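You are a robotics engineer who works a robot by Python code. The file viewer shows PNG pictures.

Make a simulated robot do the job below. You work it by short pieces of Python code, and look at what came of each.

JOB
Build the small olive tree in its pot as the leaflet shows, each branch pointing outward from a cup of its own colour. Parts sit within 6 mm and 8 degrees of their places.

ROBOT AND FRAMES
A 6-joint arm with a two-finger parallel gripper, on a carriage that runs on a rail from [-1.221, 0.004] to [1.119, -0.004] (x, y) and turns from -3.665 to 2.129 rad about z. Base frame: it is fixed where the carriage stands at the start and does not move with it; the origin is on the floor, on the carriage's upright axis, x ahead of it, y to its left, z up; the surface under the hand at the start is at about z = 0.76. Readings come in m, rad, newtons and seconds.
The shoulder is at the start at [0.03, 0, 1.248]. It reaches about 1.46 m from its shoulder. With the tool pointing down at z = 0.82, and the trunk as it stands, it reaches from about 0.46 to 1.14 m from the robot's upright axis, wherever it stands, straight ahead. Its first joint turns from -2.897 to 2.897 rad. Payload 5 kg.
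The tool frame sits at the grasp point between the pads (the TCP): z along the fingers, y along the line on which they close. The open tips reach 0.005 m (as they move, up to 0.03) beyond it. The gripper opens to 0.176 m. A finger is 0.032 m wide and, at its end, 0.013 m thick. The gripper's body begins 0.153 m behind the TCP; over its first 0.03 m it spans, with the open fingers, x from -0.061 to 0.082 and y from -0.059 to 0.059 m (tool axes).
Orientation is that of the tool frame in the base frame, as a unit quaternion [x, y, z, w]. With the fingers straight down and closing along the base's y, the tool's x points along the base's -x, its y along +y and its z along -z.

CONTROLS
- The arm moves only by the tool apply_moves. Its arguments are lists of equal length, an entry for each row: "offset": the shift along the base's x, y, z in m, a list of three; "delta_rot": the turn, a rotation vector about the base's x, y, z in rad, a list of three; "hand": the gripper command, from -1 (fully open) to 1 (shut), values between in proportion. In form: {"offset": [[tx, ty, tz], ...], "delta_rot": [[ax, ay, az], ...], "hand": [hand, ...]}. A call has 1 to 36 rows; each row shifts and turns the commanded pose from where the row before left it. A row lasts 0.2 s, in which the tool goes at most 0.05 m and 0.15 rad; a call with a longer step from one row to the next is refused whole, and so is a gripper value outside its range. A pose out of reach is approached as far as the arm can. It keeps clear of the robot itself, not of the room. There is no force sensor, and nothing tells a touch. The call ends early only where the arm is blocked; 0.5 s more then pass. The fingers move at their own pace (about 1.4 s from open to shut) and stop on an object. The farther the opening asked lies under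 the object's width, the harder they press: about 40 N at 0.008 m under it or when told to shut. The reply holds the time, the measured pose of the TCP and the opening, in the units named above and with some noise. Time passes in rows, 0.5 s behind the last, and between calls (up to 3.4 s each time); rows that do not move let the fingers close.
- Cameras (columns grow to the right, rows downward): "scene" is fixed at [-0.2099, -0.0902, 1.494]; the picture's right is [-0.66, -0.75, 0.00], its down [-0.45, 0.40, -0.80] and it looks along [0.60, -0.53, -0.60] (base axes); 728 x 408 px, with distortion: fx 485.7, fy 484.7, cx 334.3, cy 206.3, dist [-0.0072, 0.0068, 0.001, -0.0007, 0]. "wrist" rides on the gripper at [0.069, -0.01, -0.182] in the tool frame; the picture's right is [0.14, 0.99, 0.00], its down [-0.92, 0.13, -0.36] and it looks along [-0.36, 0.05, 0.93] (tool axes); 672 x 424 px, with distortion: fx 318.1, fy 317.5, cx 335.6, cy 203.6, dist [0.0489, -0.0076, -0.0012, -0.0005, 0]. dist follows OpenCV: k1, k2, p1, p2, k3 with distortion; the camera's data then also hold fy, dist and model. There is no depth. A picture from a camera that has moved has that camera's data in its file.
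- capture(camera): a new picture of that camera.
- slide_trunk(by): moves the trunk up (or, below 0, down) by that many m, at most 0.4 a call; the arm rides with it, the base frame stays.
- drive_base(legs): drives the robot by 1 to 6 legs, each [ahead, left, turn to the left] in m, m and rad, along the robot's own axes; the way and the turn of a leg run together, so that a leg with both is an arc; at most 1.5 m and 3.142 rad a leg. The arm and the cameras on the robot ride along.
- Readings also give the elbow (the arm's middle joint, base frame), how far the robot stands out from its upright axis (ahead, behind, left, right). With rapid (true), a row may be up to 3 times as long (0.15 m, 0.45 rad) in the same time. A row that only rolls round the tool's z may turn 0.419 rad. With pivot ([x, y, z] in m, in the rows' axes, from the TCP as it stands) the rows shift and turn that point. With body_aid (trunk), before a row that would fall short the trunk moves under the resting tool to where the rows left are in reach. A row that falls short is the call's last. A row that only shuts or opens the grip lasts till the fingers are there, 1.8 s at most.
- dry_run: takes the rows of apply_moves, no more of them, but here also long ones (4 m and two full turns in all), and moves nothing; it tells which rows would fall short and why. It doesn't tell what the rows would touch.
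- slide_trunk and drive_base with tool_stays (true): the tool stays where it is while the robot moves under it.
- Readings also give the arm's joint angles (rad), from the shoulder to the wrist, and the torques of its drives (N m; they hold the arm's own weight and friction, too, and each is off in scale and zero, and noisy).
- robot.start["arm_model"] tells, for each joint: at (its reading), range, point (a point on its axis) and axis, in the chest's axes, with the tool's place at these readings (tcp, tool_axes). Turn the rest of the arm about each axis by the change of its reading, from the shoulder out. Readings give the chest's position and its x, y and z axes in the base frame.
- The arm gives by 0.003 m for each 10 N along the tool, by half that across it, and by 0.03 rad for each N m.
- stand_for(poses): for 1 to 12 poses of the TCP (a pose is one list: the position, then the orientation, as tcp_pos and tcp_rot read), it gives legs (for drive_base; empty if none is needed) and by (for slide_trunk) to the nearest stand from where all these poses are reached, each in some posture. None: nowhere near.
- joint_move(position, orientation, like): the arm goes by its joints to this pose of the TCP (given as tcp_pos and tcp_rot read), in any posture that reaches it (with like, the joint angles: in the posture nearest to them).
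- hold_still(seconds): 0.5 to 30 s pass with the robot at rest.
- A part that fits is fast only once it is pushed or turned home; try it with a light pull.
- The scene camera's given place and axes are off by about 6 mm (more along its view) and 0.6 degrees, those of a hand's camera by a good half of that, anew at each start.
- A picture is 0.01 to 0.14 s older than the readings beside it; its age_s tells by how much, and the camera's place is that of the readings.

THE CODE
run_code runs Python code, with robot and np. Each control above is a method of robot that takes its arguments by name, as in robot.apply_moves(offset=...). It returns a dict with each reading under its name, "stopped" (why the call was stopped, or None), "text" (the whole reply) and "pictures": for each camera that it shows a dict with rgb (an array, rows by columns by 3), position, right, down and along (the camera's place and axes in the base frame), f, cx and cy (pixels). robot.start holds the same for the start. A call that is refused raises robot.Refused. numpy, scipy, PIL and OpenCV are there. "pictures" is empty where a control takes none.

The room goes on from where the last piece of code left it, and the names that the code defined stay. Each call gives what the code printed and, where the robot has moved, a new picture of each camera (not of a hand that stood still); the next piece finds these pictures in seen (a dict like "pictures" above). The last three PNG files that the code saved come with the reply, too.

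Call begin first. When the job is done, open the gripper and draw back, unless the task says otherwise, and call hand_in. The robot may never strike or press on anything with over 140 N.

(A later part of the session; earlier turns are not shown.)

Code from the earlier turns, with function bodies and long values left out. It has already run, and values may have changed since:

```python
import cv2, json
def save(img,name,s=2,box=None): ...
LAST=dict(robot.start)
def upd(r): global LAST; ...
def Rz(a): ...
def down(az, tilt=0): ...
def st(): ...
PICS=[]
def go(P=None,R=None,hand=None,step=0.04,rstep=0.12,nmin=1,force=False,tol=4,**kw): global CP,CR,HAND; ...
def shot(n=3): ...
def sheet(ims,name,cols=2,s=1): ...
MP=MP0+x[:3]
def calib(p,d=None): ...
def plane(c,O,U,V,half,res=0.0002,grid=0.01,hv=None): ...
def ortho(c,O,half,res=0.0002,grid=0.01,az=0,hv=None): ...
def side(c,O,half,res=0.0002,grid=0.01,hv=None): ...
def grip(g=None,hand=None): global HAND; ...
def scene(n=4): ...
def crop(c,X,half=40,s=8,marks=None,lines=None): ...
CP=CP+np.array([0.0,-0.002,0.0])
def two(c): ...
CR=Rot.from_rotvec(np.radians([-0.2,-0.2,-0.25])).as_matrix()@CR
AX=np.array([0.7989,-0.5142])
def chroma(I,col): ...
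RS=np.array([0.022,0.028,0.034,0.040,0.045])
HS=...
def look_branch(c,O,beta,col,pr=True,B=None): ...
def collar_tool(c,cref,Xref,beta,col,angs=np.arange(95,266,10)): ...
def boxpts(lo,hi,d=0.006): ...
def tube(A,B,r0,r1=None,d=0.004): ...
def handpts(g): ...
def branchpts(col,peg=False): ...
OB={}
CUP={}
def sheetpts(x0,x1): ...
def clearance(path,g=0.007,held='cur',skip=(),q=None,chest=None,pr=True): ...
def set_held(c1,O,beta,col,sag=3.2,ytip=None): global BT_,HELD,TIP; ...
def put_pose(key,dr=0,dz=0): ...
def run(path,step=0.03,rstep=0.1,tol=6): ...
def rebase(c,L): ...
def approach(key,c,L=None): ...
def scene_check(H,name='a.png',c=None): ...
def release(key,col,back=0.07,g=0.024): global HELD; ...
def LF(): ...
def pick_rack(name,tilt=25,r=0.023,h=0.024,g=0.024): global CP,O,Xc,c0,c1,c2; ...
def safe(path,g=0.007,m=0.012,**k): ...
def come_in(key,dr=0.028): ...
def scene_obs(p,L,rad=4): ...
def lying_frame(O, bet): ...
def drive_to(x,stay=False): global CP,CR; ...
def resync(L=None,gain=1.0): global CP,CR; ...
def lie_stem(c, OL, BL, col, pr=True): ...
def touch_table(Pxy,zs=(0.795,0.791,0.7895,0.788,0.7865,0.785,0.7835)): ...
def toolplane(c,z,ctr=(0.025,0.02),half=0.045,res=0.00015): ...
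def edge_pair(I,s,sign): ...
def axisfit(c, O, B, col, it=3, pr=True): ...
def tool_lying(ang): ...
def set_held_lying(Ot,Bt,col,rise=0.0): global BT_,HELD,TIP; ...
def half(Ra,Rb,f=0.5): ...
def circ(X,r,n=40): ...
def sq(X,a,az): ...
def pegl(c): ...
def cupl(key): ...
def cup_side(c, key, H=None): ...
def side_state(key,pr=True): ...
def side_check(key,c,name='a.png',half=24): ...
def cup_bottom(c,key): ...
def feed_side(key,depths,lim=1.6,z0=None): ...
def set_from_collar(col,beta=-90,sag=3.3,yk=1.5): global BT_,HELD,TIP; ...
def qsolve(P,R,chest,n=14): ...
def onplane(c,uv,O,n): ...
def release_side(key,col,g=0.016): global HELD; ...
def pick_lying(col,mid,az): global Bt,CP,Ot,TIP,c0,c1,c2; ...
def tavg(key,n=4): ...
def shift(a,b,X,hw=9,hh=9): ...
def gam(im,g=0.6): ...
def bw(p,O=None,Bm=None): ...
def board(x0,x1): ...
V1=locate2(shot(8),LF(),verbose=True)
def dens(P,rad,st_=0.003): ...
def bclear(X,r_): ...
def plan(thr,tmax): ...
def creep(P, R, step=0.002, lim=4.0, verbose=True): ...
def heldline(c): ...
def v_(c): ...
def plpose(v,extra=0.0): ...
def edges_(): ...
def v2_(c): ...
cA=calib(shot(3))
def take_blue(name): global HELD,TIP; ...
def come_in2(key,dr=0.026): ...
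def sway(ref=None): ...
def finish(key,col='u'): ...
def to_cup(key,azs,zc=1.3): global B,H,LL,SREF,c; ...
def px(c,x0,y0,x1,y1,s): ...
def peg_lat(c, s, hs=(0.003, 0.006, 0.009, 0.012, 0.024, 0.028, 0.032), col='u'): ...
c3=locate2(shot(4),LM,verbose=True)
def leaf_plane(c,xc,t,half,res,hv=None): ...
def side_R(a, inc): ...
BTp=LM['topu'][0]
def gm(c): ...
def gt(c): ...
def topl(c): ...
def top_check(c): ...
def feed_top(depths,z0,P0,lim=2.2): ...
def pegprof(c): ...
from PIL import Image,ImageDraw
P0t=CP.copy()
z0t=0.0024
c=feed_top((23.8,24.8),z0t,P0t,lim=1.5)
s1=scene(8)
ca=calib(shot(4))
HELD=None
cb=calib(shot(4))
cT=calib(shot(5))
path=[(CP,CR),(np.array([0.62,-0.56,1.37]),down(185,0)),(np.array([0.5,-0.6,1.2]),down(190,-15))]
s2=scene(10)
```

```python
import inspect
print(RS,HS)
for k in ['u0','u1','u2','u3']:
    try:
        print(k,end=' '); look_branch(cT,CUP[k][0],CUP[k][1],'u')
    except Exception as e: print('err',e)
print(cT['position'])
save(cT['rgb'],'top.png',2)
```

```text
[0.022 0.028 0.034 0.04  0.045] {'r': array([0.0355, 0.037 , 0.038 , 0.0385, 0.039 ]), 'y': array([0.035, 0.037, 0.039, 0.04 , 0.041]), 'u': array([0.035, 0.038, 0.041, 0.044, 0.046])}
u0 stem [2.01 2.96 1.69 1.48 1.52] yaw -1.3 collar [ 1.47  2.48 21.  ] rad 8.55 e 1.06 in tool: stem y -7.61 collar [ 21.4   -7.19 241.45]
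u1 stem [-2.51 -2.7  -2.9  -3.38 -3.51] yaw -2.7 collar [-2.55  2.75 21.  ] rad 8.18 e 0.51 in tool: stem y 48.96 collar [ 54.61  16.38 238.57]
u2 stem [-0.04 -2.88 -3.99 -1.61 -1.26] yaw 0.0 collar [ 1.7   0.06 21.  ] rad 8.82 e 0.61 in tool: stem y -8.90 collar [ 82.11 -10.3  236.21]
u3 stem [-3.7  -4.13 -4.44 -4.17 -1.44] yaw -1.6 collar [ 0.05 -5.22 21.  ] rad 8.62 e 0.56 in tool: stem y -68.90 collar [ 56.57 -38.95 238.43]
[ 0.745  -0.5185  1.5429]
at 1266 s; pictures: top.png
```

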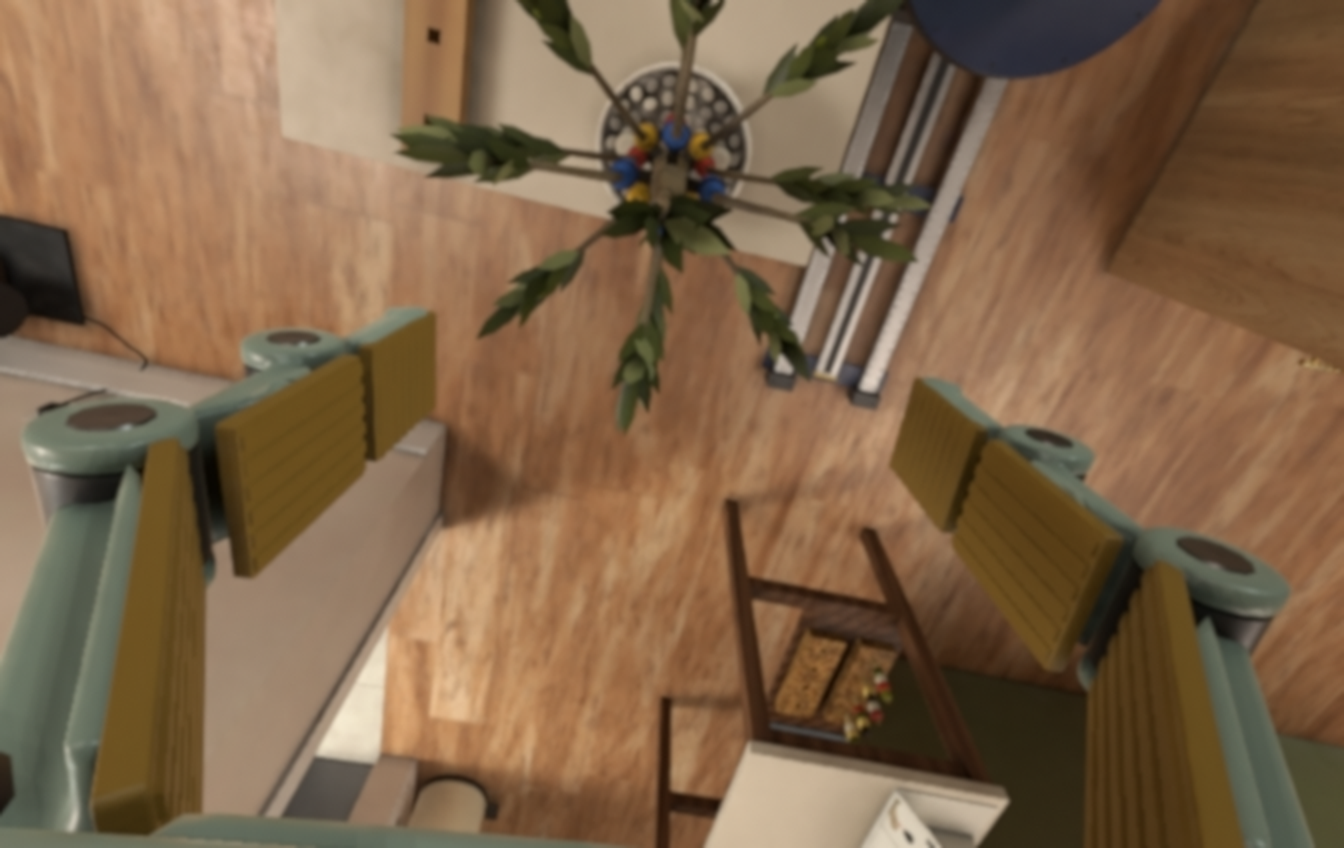

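```python
res=0.0003;half=0.16
ims=[]
for z in (1.106+0.045,):
    im=plane(cT,[AX[0],AX[1],z],Rz(5.5)[:,0],Rz(5.5)[:,1],half,res,0)
    H,W=im.shape[:2]
    for k in range(4):
        a=np.radians(90*k)
        c0=np.array([W/2+0.029/res*np.cos(a),H/2-0.029/res*np.sin(a)])
        for d,col in((0,(0,255,255)),(8,(255,0,255)),(-8,(255,0,255))):
            b=a+np.radians(d)
            c1=c0+0.12/res*np.array([np.cos(b),-np.sin(b)])
            cv2.line(im,tuple(int(v) for v in c0),tuple(int(v) for v in c1),col,1)
    Image.fromarray(im).save('orthoTop.png')
```

```text
at 1266 s; pictures: orthoTop.png
```

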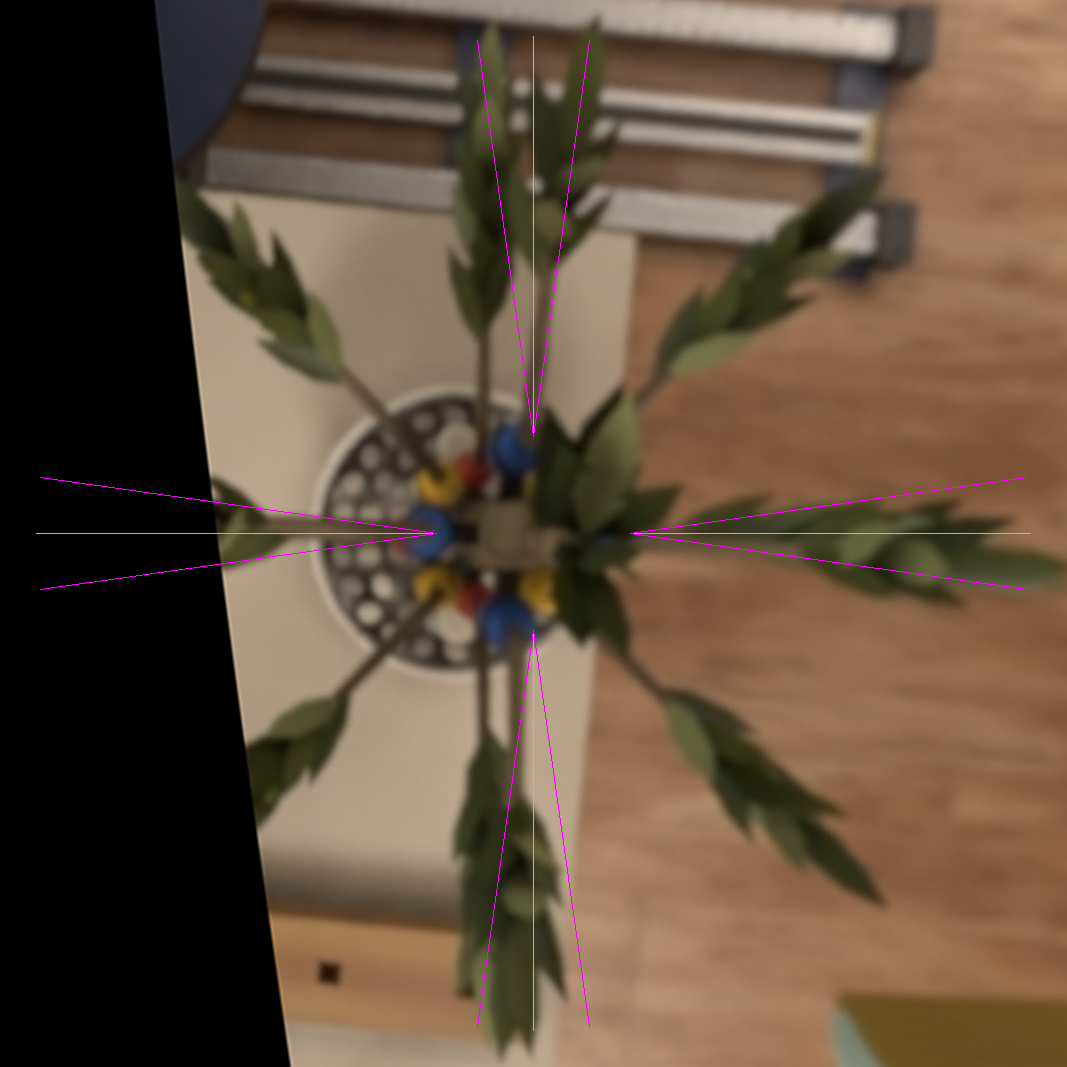

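```python
print(CP,CR.round(3)); print(cT['CP'],cT['CR'].round(3)); print(MP)
print({k:(len(v),v[:,2].max().round(3)) for k,v in OB.items()})
print(LAST['joint angles'],LAST['chest position'],HELD is None)
Rv=cT['CR']
Pv=np.array([AX[0],AX[1],1.54])-Rv@MP
print(Pv)
path=[(CP,CR),(np.array([CP[0],CP[1],Pv[2]]),CR),(Pv,Rv)]
b=clearance(path,0.10)
```

```text
[ 0.5 -0.6  1.2] [[-0.951 -0.174  0.255]
 [-0.168  0.985  0.045]
 [-0.259  0.    -0.966]]
[ 0.83 -0.5   1.37] [[-0.992 -0.087  0.087]
 [-0.087  0.996  0.008]
 [-0.087  0.    -0.996]]
[ 0.0697 -0.0098 -0.1801]
{'tree': (3286, np.float64(1.13)), 'pot': (903, np.float64(0.883)), 'leaflet': (38820, np.float64(1.022)), 'rack': (2336, np.float64(0.789)), 'bar': (938, np.float64(0.79)), 'br_r3': (637, np.float64(1.045)), 'br_r2': (637, np.float64(1.045)), 'br_r0': (637, np.float64(1.045)), 'br_r1': (637, np.float64(1.045)), 'br_y3': (546, np.float64(1.134)), 'br_y0': (546, np.float64(1.134)), 'hamparts': (4550, np.float64(0.785)), 'br_y1': (546, np.float64(1.134)), 'br_y2': (546, np.float64(1.134)), 'br_u3': (480, np.float64(1.213)), 'br_u1': (480, np.float64(1.213)), 'br_u0': (480, np.float64(1.213)), 'br_u2': (480, np.float64(1.213)), 'tray': (8238, np.float64(0.822)), 'br_top': (534, np.float64(1.3))}
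[1.541, 0.195, 0.0, 1.815, 0.291, 1.182, -1.834] [0.3622, -0.0002, 1.0506] True
[ 0.8828 -0.497   1.3666]
clear: {} min|q6| 1.21 q end [ 0.82  0.26  0.    1.34  0.07  1.49 -0.92]
at 1266 s; pictures: none, as the robot has not moved
```

```python
Pv=Pv+[0,0,0.01]
path=[(CP,CR),(np.array([CP[0],CP[1],Pv[2]]),CR),(Pv,Rv)]
safe(path,0.10); run(path)
robot.hold_still(seconds=1)
cV=calib(shot(5)); print(cV['position'])
def topview(c,name,z=1.106+0.045,res=0.0003,half=0.16):
    im=plane(c,[AX[0],AX[1],z],Rz(5.5)[:,0],Rz(5.5)[:,1],half,res,0)
    H,W=im.shape[:2]
    for k in range(4):
        a=np.radians(90*k)
        c0=np.array([W/2+0.029/res*np.cos(a),H/2-0.029/res*np.sin(a)])
        for d,col in((8,(255,0,255)),(-8,(255,0,255))):
            b=a+np.radians(d)
            c1=c0+0.12/res*np.array([np.cos(b),-np.sin(b)])
            cv2.line(im,tuple(int(v) for v in c0),tuple(int(v) for v in c1),col,1)
    Image.fromarray(im).save(name)
topview(cV,'orthoTop2.png')
```

```text
clear: {} min|q6| 1.22 q end [ 0.82  0.26  0.    1.32  0.07  1.51 -0.91]
[ 0.798  -0.5165  1.549 ]
at 1272 s; pictures: scene, wrist, orthoTop2.png
```

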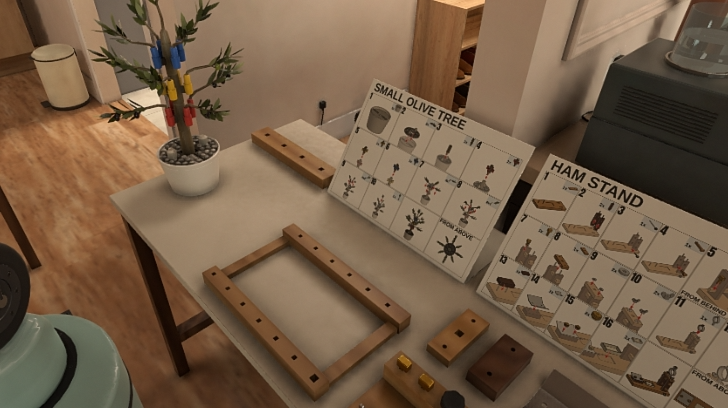

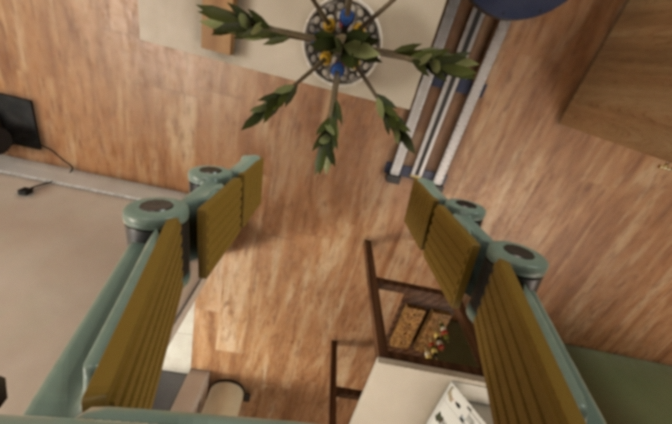

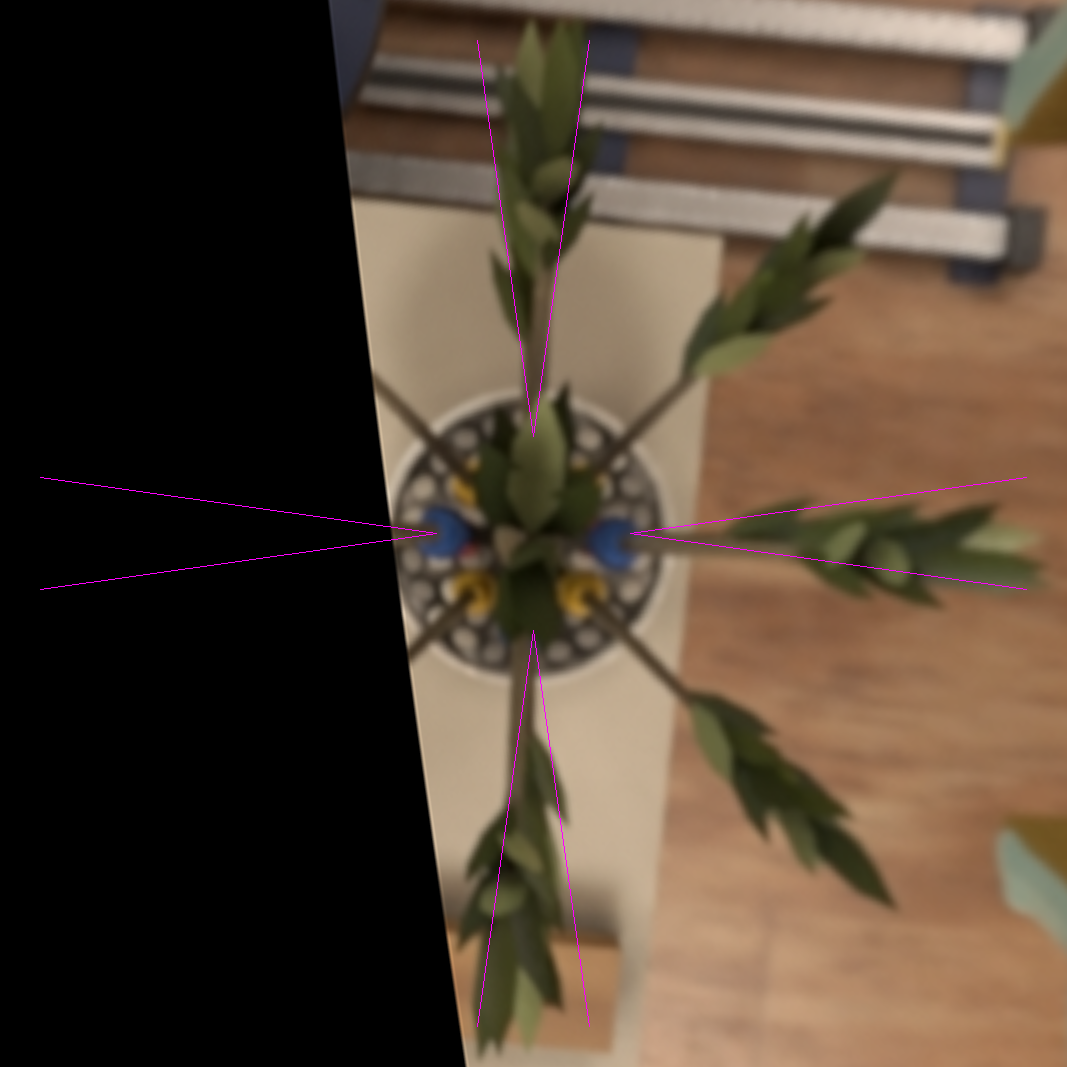

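```python
for i,p in enumerate(PICS):
    if p['cam']=='wrist' and (i<60 or 500<i<700): print(i,np.round(p['position'],3).tolist(),np.round(p['along'],2).tolist(),end=' | ')
print()
save(V1['rgb'],'a.png',1.6);save(cA['rgb'],'b.png',1.6);save(c3['rgb'],'c.png',1.6)
```

```text
-0.99] | 44 [0.65, -0.51, 1.196] [0.05, -0.11, -0.99] | 45 [0.65, -0.51, 1.196] [0.05, -0.11, -0.99] | 46 [0.65, -0.51, 1.196] [0.05, -0.11, -0.99] | 47 [0.65, -0.51, 1.195] [0.05, -0.11, -0.99] | 49 [0.792, -0.429, 1.041] [-0.09, 0.35, -0.93] | 50 [0.792, -0.43, 0.987] [-0.09, 0.35, -0.93] | 51 [0.792, -0.43, 0.987] [-0.09, 0.35, -0.93] | 52 [0.813, -0.537, 1.097] [-0.09, 0.35, -0.93] | 53 [1.015, -0.323, 0.905] [-0.91, -0.13, -0.4] | 55 [0.794, -0.429, 1.043] [-0.1, 0.35, -0.93] | 56 [0.707, -0.378, 0.987] [0.35, 0.1, -0.93] | 58 [0.707, -0.378, 0.984] [0.35, 0.09, -0.93] | 59 [0.707, -0.378, 0.989] [0.35, 0.09, -0.93] | 501 [-0.039, -0.683, 1.022] [0.36, -0.09, -0.93] | 503 [-0.051, -0.702, 1.022] [0.36, -0.03, -0.93] | 504 [-0.053, -0.705, 1.021] [0.37, -0.02, -0.93] | 505 [-0.057, -0.703, 1.023] [0.37, 0.0, -0.93] | 506 [-0.058, -0.702, 1.021] [0.37, 0.02, -0.93] | 507 [-0.059, -0.692, 1.021] [0.37, 0.02, -0.93] | 508 [-0.058, -0.675, 1.022] [0.37, 0.02, -0.93] | 509 [0.46, -0.641, 0.988] [0.36, 0.06, -0.93] | 510 [0.46, -0.642, 1.027] [0.36, 0.06, -0.93] | 511 [0.658, -0.65, 1.024] [-0.37, 0.01, -0.93] | 512 [0.658, -0.65, 1.024] [-0.37, 0.01, -0.93] | 513 [0.656, -0.648, 0.995] [-0.36, -0.0, -0.93] | 514 [0.656, -0.65, 0.976] [-0.36, 0.0, -0.93] | 515 [0.656, -0.649, 0.971] [-0.36, 0.0, -0.93] | 516 [0.656, -0.649, 0.971] [-0.36, 0.0, -0.93] | 517 [0.657, -0.65, 0.984] [-0.36, 0.0, -0.93] | 519 [0.637, -0.648, 1.111] [0.37, 0.93, 0.04] | 520 [0.664, -0.67, 1.092] [0.37, 0.93, 0.04] | 522 [0.664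, -0.671, 1.09] [0.37, 0.93, 0.04] | 523 [0.664, -0.671, 1.09] [0.37, 0.93, 0.04] | 524 [0.665, -0.67, 1.087] [0.37, 0.93, 0.04] | 525 [0.665, -0.672, 1.086] [0.37, 0.93, 0.04] | 526 [0.665, -0.672, 1.084] [0.37, 0.93, 0.04] | 527 [0.665, -0.672, 1.082] [0.37, 0.93, 0.04] | 529 [0.665, -0.672, 1.082] [0.37, 0.93, 0.04] | 530 [0.664, -0.671, 1.082] [0.37, 0.93, 0.04] | 531 [0.665, -0.671, 1.076] [0.37, 0.93, 0.04] | 532 [0.665, -0.67, 1.074] [0.37, 0.93, 0.04] | 533 [0.664, -0.671, 1.07] [0.37, 0.93, 0.04] | 534 [0.665, -0.671, 1.069] [0.37, 0.93, 0.04] | 535 [0.664, -0.672, 1.067] [0.37, 0.93, 0.04] | 537 [0.619, -0.721, 1.11] [0.37, 0.93, 0.03] | 538 [0.235, -0.429, 1.192] [0.05, -0.07, -1.0] | 539 [0.236, -0.4, 1.082] [0.05, -0.07, -1.0] | 540 [0.235, -0.386, 1.035] [0.05, -0.07, -1.0] | 541 [0.235, -0.386, 1.035] [0.05, -0.07, -1.0] | 542 [0.235, -0.387, 1.041] [0.05, -0.07, -1.0] | 543 [0.236, -0.387, 1.049] [0.05, -0.07, -1.0] | 544 [0.236, -0.387, 1.062] [0.05, -0.07, -1.0] | 545 [0.236, -0.409, 1.065] [0.05, -0.06, -1.0] | 548 [0.752, -0.558, 1.303] [-0.04, -0.13, -0.99] | 549 [0.77, -0.535, 1.304] [-0.04, -0.13, -0.99] | 550 [0.77, -0.536, 1.305] [-0.04, -0.12, -0.99] | 551 [0.769, -0.538, 1.302] [-0.04, -0.12, -0.99] | 554 [0.769, -0.538, 1.302] [-0.04, -0.12, -0.99] | 555 [0.77, -0.536, 1.302] [-0.04, -0.12, -0.99] | 556 [0.77, -0.538, 1.3] [-0.04, -0.13, -0.99] | 557 [0.769, -0.537, 1.298] [-0.04, -0.13, -0.99] | 558 [0.769, -0.537, 1.296] [-0.04, -0.12, -0.99] | 561 [0.769, -0.537, 1.296] [-0.04, -0.12, -0.99] | 562 [0.77, -0.537, 1.292] [-0.04, -0.12, -0.99] | 563 [0.769, -0.536, 1.289] [-0.04, -0.12, -0.99] | 564 [0.768, -0.536, 1.286] [-0.04, -0.12, -0.99] | 565 [0.769, -0.536, 1.285] [-0.04, -0.12, -0.99] | 566 [0.77, -0.536, 1.283] [-0.04, -0.12, -0.99]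 | 567 [0.77, -0.536, 1.281] [-0.04, -0.12, -0.99] | 571 [0.417, -0.549, 1.187] [0.06, -0.27, -0.96] | 572 [0.419, -0.544, 1.081] [0.04, -0.28, -0.96] | 573 [0.418, -0.539, 1.03] [0.04, -0.28, -0.96] | 574 [0.418, -0.539, 1.03] [0.04, -0.28, -0.96] | 575 [0.418, -0.539, 1.03] [0.04, -0.28, -0.96] | 576 [0.418, -0.539, 1.03] [0.04, -0.28, -0.96] | 577 [0.419, -0.538, 1.036] [0.04, -0.28, -0.96] | 578 [0.419, -0.539, 1.044] [0.04, -0.28, -0.96] | 579 [0.418, -0.538, 1.057] [0.04, -0.28, -0.96] | 580 [0.418, -0.562, 1.062] [0.04, -0.27, -0.96] | 583 [0.794, -0.53, 1.371] [0.06, -0.32, -0.95] | 584 [0.794, -0.504, 1.368] [0.06, -0.32, -0.94] | 587 [0.794, -0.504, 1.368] [0.06, -0.32, -0.94] | 588 [0.794, -0.505, 1.365] [0.06, -0.32, -0.95] | 589 [0.793, -0.505, 1.364] [0.06, -0.32, -0.95] | 590 [0.794, -0.504, 1.361] [0.06, -0.32, -0.95] | 591 [0.794, -0.505, 1.36] [0.06, -0.32, -0.95] | 594 [0.794, -0.505, 1.36] [0.06, -0.32, -0.95] | 595 [0.793, -0.504, 1.357] [0.06, -0.32, -0.95] | 596 [0.792, -0.505, 1.353] [0.06, -0.32, -0.95] | 597 [0.793, -0.506, 1.351] [0.06, -0.32, -0.95] | 598 [0.793, -0.505, 1.348] [0.06, -0.32, -0.95] | 599 [0.792, -0.505, 1.348] [0.06, -0.32, -0.95] | 600 [0.792, -0.505, 1.345] [0.06, -0.32, -0.95] | 604 [0.315, -0.548, 1.188] [0.05, -0.28, -0.96] | 605 [0.313, -0.543, 1.081] [0.05, -0.28, -0.96] | 606 [0.314, -0.538, 1.03] [0.04, -0.28, -0.96] | 607 [0.314, -0.538, 1.03] [0.04, -0.28, -0.96] | 608 [0.314, -0.539, 1.036] [0.04, -0.28, -0.96] | 609 [0.314, -0.539, 1.044] [0.04, -0.28, -0.96] | 610 [0.314, -0.539, 1.056] [0.04, -0.28, -0.96] | 611 [0.314, -0.563, 1.06] [0.04, -0.27, -0.96] | 614 [0.802, -0.501, 1.37] [-0.06, 0.32, -0.94] | 615 [0.807, -0.526, 1.369] [-0.07, 0.32, -0.95] | 616 [0.806, -0.526, 1.367] [-0.07, 0.32, -0.95] | 617 [0.807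, -0.526, 1.366] [-0.07, 0.32, -0.95] | 618 [0.806, -0.528, 1.368] [-0.07, 0.32, -0.95] | 621 [0.806, -0.528, 1.368] [-0.07, 0.32, -0.95] | 622 [0.807, -0.525, 1.364] [-0.07, 0.32, -0.95] | 623 [0.806, -0.526, 1.362] [-0.07, 0.32, -0.95] | 624 [0.806, -0.526, 1.359] [-0.07, 0.32, -0.95] | 625 [0.807, -0.527, 1.357] [-0.07, 0.32, -0.95] | 628 [0.807, -0.527, 1.357] [-0.07, 0.32, -0.95] | 629 [0.808, -0.526, 1.356] [-0.07, 0.32, -0.95] | 630 [0.808, -0.526, 1.354] [-0.07, 0.32, -0.95] | 631 [0.806, -0.527, 1.35] [-0.07, 0.32, -0.95] | 632 [0.807, -0.525, 1.349] [-0.07, 0.32, -0.94] | 633 [0.807, -0.526, 1.347] [-0.07, 0.32, -0.95] | 634 [0.807, -0.525, 1.346] [-0.07, 0.32, -0.95] | 638 [0.261, -0.549, 1.189] [0.06, -0.27, -0.96] | 639 [0.263, -0.544, 1.079] [0.04, -0.28, -0.96] | 640 [0.263, -0.539, 1.031] [0.04, -0.28, -0.96] | 641 [0.263, -0.539, 1.031] [0.04, -0.28, -0.96] | 642 [0.263, -0.54, 1.036] [0.04, -0.28, -0.96] | 643 [0.261, -0.538, 1.044] [0.04, -0.28, -0.96] | 644 [0.261, -0.537, 1.056] [0.04, -0.28, -0.96] | 645 [0.263, -0.561, 1.06] [0.04, -0.28, -0.96] | 648 [0.813, -0.52, 1.37] [0.32, 0.06, -0.94] | 649 [0.788, -0.521, 1.368] [0.33, 0.06, -0.94] | 650 [0.789, -0.521, 1.368] [0.32, 0.06, -0.94] | 653 [0.8, -0.522, 1.402] [0.33, 0.06, -0.94] | 655 [0.812, -0.532, 1.402] [0.33, 0.06, -0.94] | 657 [0.838, -0.56, 1.402] [0.14, 0.3, -0.94] | 659 [0.826, -0.53, 1.406] [0.26, 0.05, -0.96] | 661 [0.824, -0.516, 1.373] [0.27, 0.06, -0.96] | 662 [0.8, -0.521, 1.37] [0.27, 0.06, -0.96] | 663 [0.8, -0.521, 1.37] [0.27, 0.06, -0.96] | 664 [0.8, -0.52, 1.369] [0.27, 0.06, -0.96] | 667 [0.8, -0.52, 1.369] [0.27, 0.06, -0.96] | 668 [0.8, -0.52, 1.368] [0.27, 0.06, -0.96] | 669 [0.8, -0.519, 1.366] [0.27, 0.06, -0.96] | 670 [0.799, -0.522, 1.364] [0.27, 0.06, -0.96] | 671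 [0.8, -0.52, 1.362] [0.27, 0.05, -0.96] | 674 [0.8, -0.52, 1.362] [0.27, 0.05, -0.96] | 675 [0.8, -0.52, 1.358] [0.27, 0.06, -0.96] | 676 [0.8, -0.521, 1.354] [0.27, 0.06, -0.96] | 677 [0.799, -0.52, 1.352] [0.27, 0.06, -0.96] | 678 [0.799, -0.52, 1.35] [0.27, 0.06, -0.96] | 679 [0.8, -0.52, 1.347] [0.27, 0.06, -0.96] | 680 [0.799, -0.521, 1.347] [0.27, 0.06, -0.96] | 684 [0.392, -0.35, 1.188] [0.05, -0.28, -0.96] | 685 [0.39, -0.342, 1.079] [0.05, -0.28, -0.96] | 686 [0.391, -0.338, 1.031] [0.05, -0.27, -0.96] | 687 [0.391, -0.339, 1.031] [0.05, -0.27, -0.96] | 688 [0.391, -0.339, 1.031] [0.05, -0.27, -0.96] | 689 [0.392, -0.339, 1.037] [0.05, -0.28, -0.96] | 690 [0.392, -0.34, 1.044] [0.05, -0.28, -0.96] | 691 [0.392, -0.339, 1.058] [0.05, -0.28, -0.96] | 692 [0.392, -0.36, 1.06] [0.05, -0.27, -0.96] | 695 [0.443, -0.509, 1.338] [0.04, -0.27, -0.96] | 696 [0.781, -0.507, 1.37] [-0.31, -0.08, -0.95] | 697 [0.808, -0.507, 1.368] [-0.31, -0.08, -0.95] | 698 [0.809, -0.505, 1.367] [-0.31, -0.08, -0.95] | 699 [0.806, -0.504, 1.369] [-0.31, -0.08, -0.95] |
at 1272 s; pictures: a.png, b.png, c.png
```

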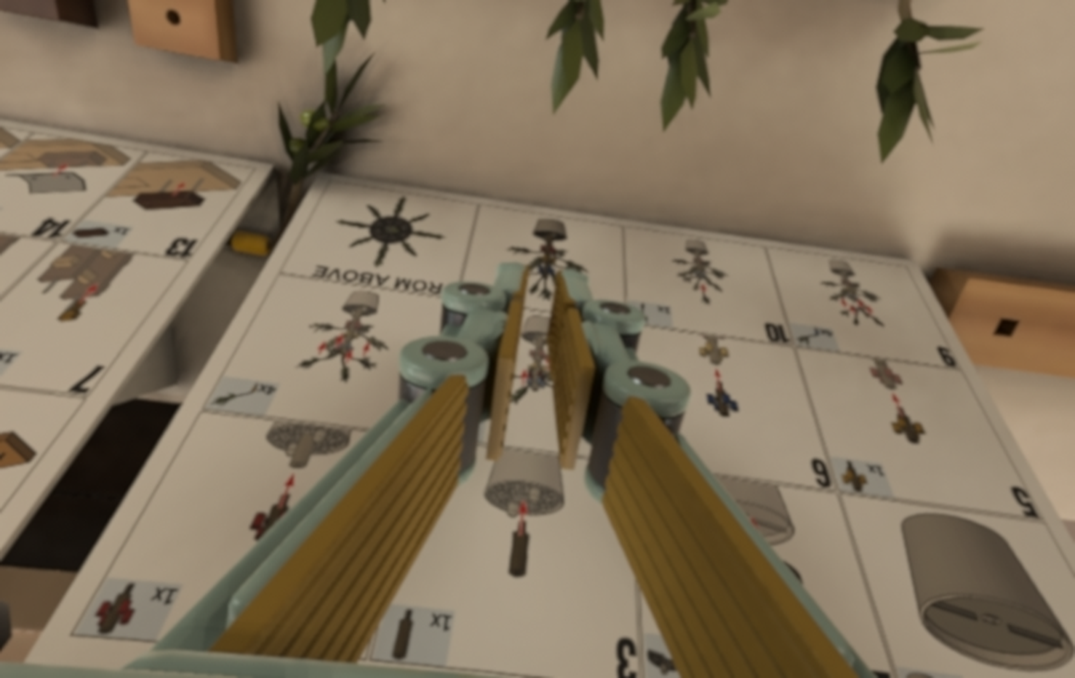

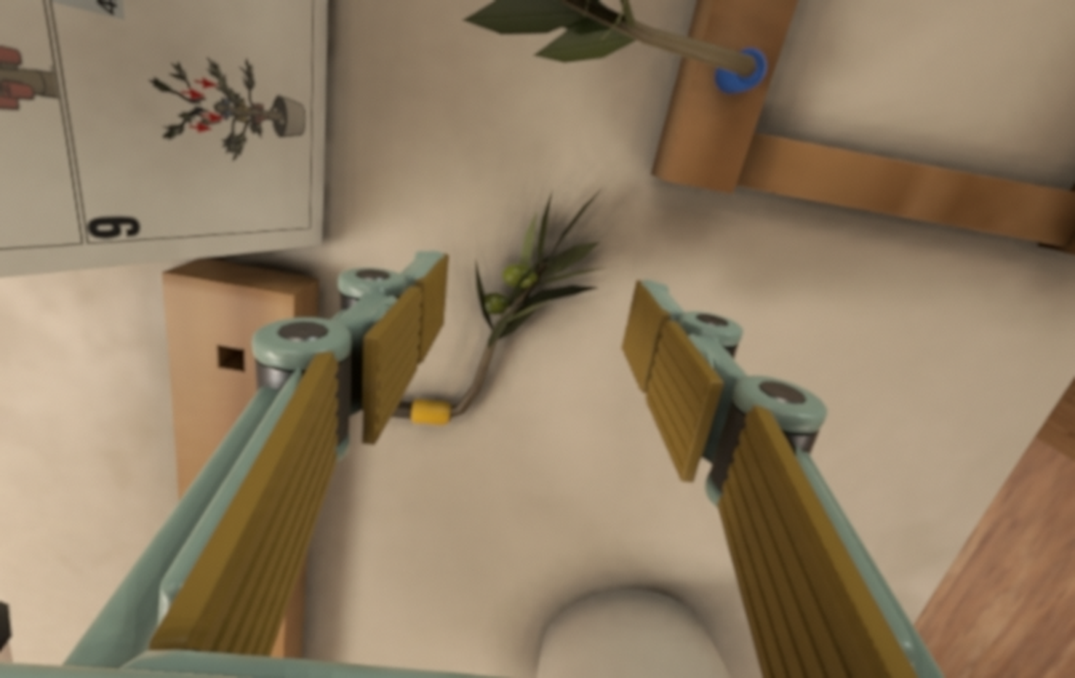

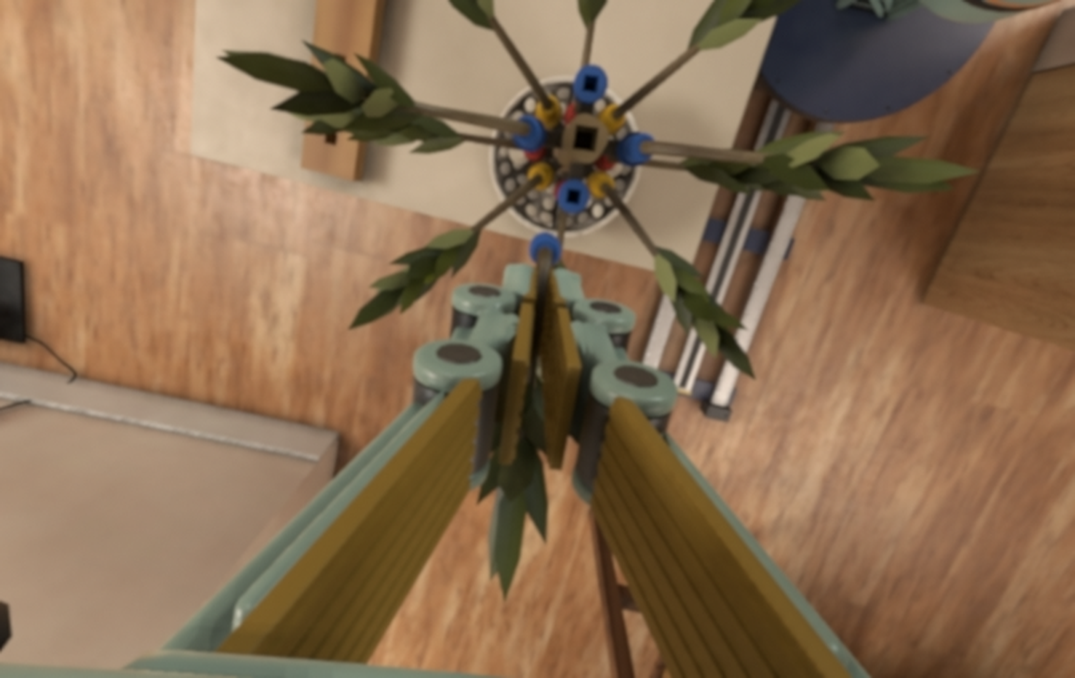

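```python
for i in range(699,779):
    p=PICS[i]
    if p['cam']=='wrist': print(i,np.round(p['position'],3).tolist(),np.round(p['along'],2).tolist(),end=' | ')
topview(c3,'a.png')
topview(calib(PICS[571]) if 'tcp' in PICS[571] else PICS[571],'b.png') if False else None
p=calib(PICS[604]) if 'tcp' in PICS[604] else PICS[604]
Image.fromarray(plane(p,[0.315,-0.60,0.80],[1,0,0],[0,1,0],0.16,0.0003,0)).save('b.png')
```

```text
699 [0.806, -0.504, 1.369] [-0.31, -0.08, -0.95] | 700 [0.807, -0.506, 1.368] [-0.31, -0.08, -0.95] | 703 [0.807, -0.505, 1.368] [-0.31, -0.08, -0.95] | 704 [0.807, -0.507, 1.365] [-0.31, -0.08, -0.95] | 705 [0.808, -0.505, 1.362] [-0.31, -0.08, -0.95] | 706 [0.808, -0.505, 1.361] [-0.31, -0.08, -0.95] | 707 [0.809, -0.505, 1.36] [-0.31, -0.08, -0.95] | 710 [0.809, -0.505, 1.36] [-0.31, -0.08, -0.95] | 711 [0.807, -0.505, 1.356] [-0.31, -0.08, -0.95] | 712 [0.805, -0.504, 1.352] [-0.31, -0.08, -0.95] | 713 [0.807, -0.506, 1.35] [-0.31, -0.08, -0.95] | 714 [0.807, -0.504, 1.348] [-0.31, -0.08, -0.95] | 715 [0.807, -0.505, 1.347] [-0.31, -0.08, -0.95] | 716 [0.808, -0.504, 1.345] [-0.31, -0.08, -0.95] | 720 [0.376, -0.621, 1.055] [0.05, -0.51, -0.86] | 721 [0.165, -0.622, 1.055] [0.06, -0.51, -0.86] | 722 [-0.062, -0.58, 0.93] [0.66, 0.73, -0.15] | 724 [-0.072, -0.588, 0.992] [0.65, 0.73, -0.21] | 725 [-0.015, -0.537, 0.912] [0.65, 0.73, -0.21] | 727 [0.007, -0.515, 0.892] [0.66, 0.73, -0.21] | 728 [0.006, -0.514, 0.894] [0.66, 0.72, -0.21] | 729 [0.006, -0.514, 0.894] [0.66, 0.72, -0.21] | 731 [0.007, -0.515, 0.898] [0.66, 0.72, -0.21] | 732 [0.006, -0.516, 0.904] [0.66, 0.73, -0.21] | 733 [0.007, -0.515, 0.914] [0.66, 0.73, -0.21] | 734 [0.005, -0.515, 0.922] [0.66, 0.72, -0.21] | 735 [0.005, -0.514, 0.93] [0.66, 0.72, -0.21] | 736 [0.005, -0.514, 0.93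] [0.66, 0.72, -0.21] | 738 [0.678, -0.676, 1.273] [0.58, 0.78, -0.21] | 740 [0.679, -0.677, 1.262] [0.58, 0.79, -0.21] | 742 [0.678, -0.675, 1.262] [0.58, 0.79, -0.21] | 744 [0.679, -0.675, 1.258] [0.58, 0.78, -0.21] | 745 [0.679, -0.674, 1.256] [0.58, 0.79, -0.21] | 746 [0.679, -0.674, 1.256] [0.58, 0.79, -0.21] | 750 [0.679, -0.674, 1.277] [0.58, 0.78, -0.21] | 752 [0.688, -0.68, 1.277] [0.55, 0.81, -0.21] | 753 [0.685, -0.681, 1.263] [0.55, 0.81, -0.21] | 755 [0.685, -0.681, 1.259] [0.55, 0.81, -0.21] | 756 [0.686, -0.679, 1.255] [0.55, 0.81, -0.21] | 757 [0.685, -0.68, 1.255] [0.55, 0.81, -0.21] | 758 [0.685, -0.681, 1.252] [0.55, 0.81, -0.21] | 759 [0.685, -0.681, 1.252] [0.55, 0.81, -0.21] | 762 [0.686, -0.679, 1.247] [0.55, 0.81, -0.21] | 763 [0.687, -0.68, 1.246] [0.55, 0.81, -0.21] | 764 [0.686, -0.68, 1.242] [0.55, 0.81, -0.21] | 765 [0.686, -0.68, 1.24] [0.55, 0.81, -0.21] | 766 [0.686, -0.679, 1.237] [0.55, 0.81, -0.21] | 767 [0.684, -0.68, 1.234] [0.55, 0.81, -0.21] | 770 [0.686, -0.68, 1.234] [0.55, 0.81, -0.21] | 771 [0.685, -0.68, 1.234] [0.55, 0.81, -0.21] | 773 [0.685, -0.68, 1.234] [0.55, 0.81, -0.21] | 774 [0.672, -0.697, 1.246] [0.55, 0.81, -0.21] | 776 [0.746, -0.519, 1.545] [0.43, 0.09, -0.9] | 778 [0.799, -0.517, 1.551] [0.44, 0.09, -0.89] |
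at 1272 s; pictures: a.png, b.png
```

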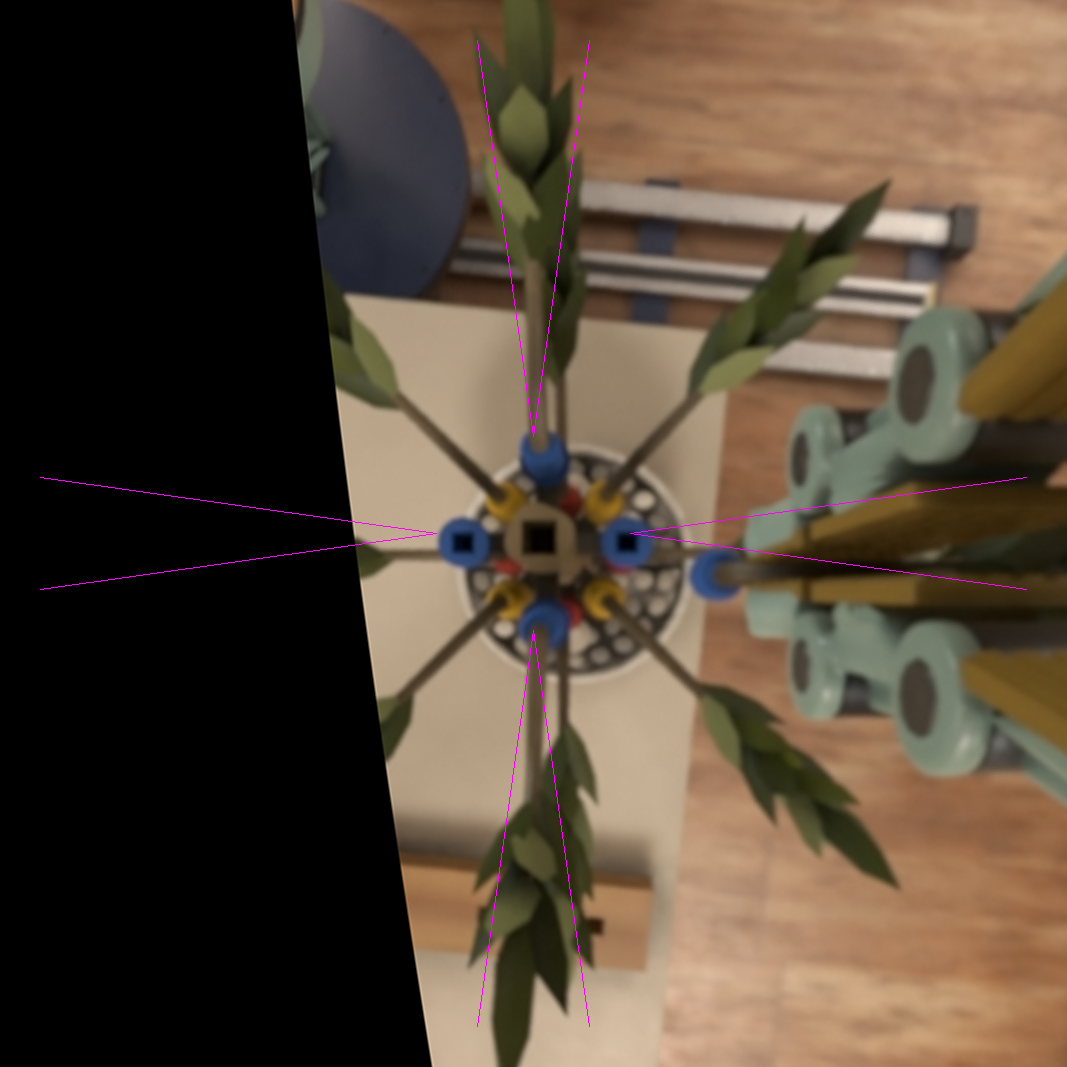

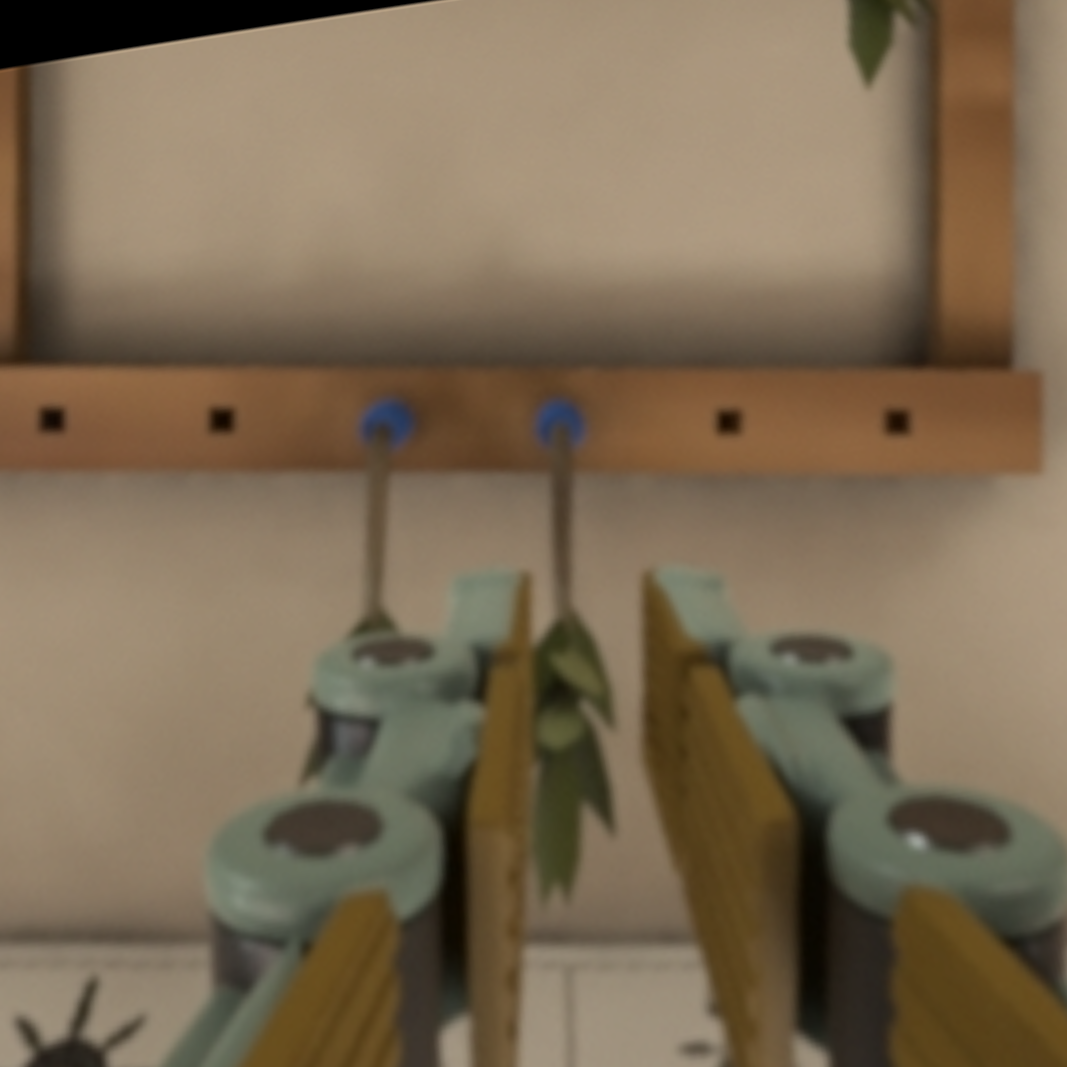

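```python
print(grip(hand=-1))
TVS=[]
for az,tl in((185,8),(140,8)):
    R=down(az,tl);P=np.array([AX[0],AX[1],1.535])-R@MP
    path=[(CP,CR),(P,R)];safe(path,0.176);run(path);robot.hold_still(seconds=1)
    c=calib(shot(6));TVS.append(c);print(P,c['position'])
topview(TVS[0],'a.png');topview(TVS[1],'b.png')
```

```text
0.1756
clear: {} min|q6| 1.53 q end [ 0.79  0.29  0.    1.34 -0.11  1.6  -0.87]
[ 0.8418 -0.5006  1.3469] [ 0.7975 -0.5146  1.5344]
clear: {} min|q6| 1.61 q end [ 0.86  0.36  0.    1.23 -0.02  1.69 -0.17]
[ 0.8388 -0.5349  1.3469] [ 0.7961 -0.5158  1.5348]
at 1278 s; pictures: scene, wrist, a.png, b.png
```

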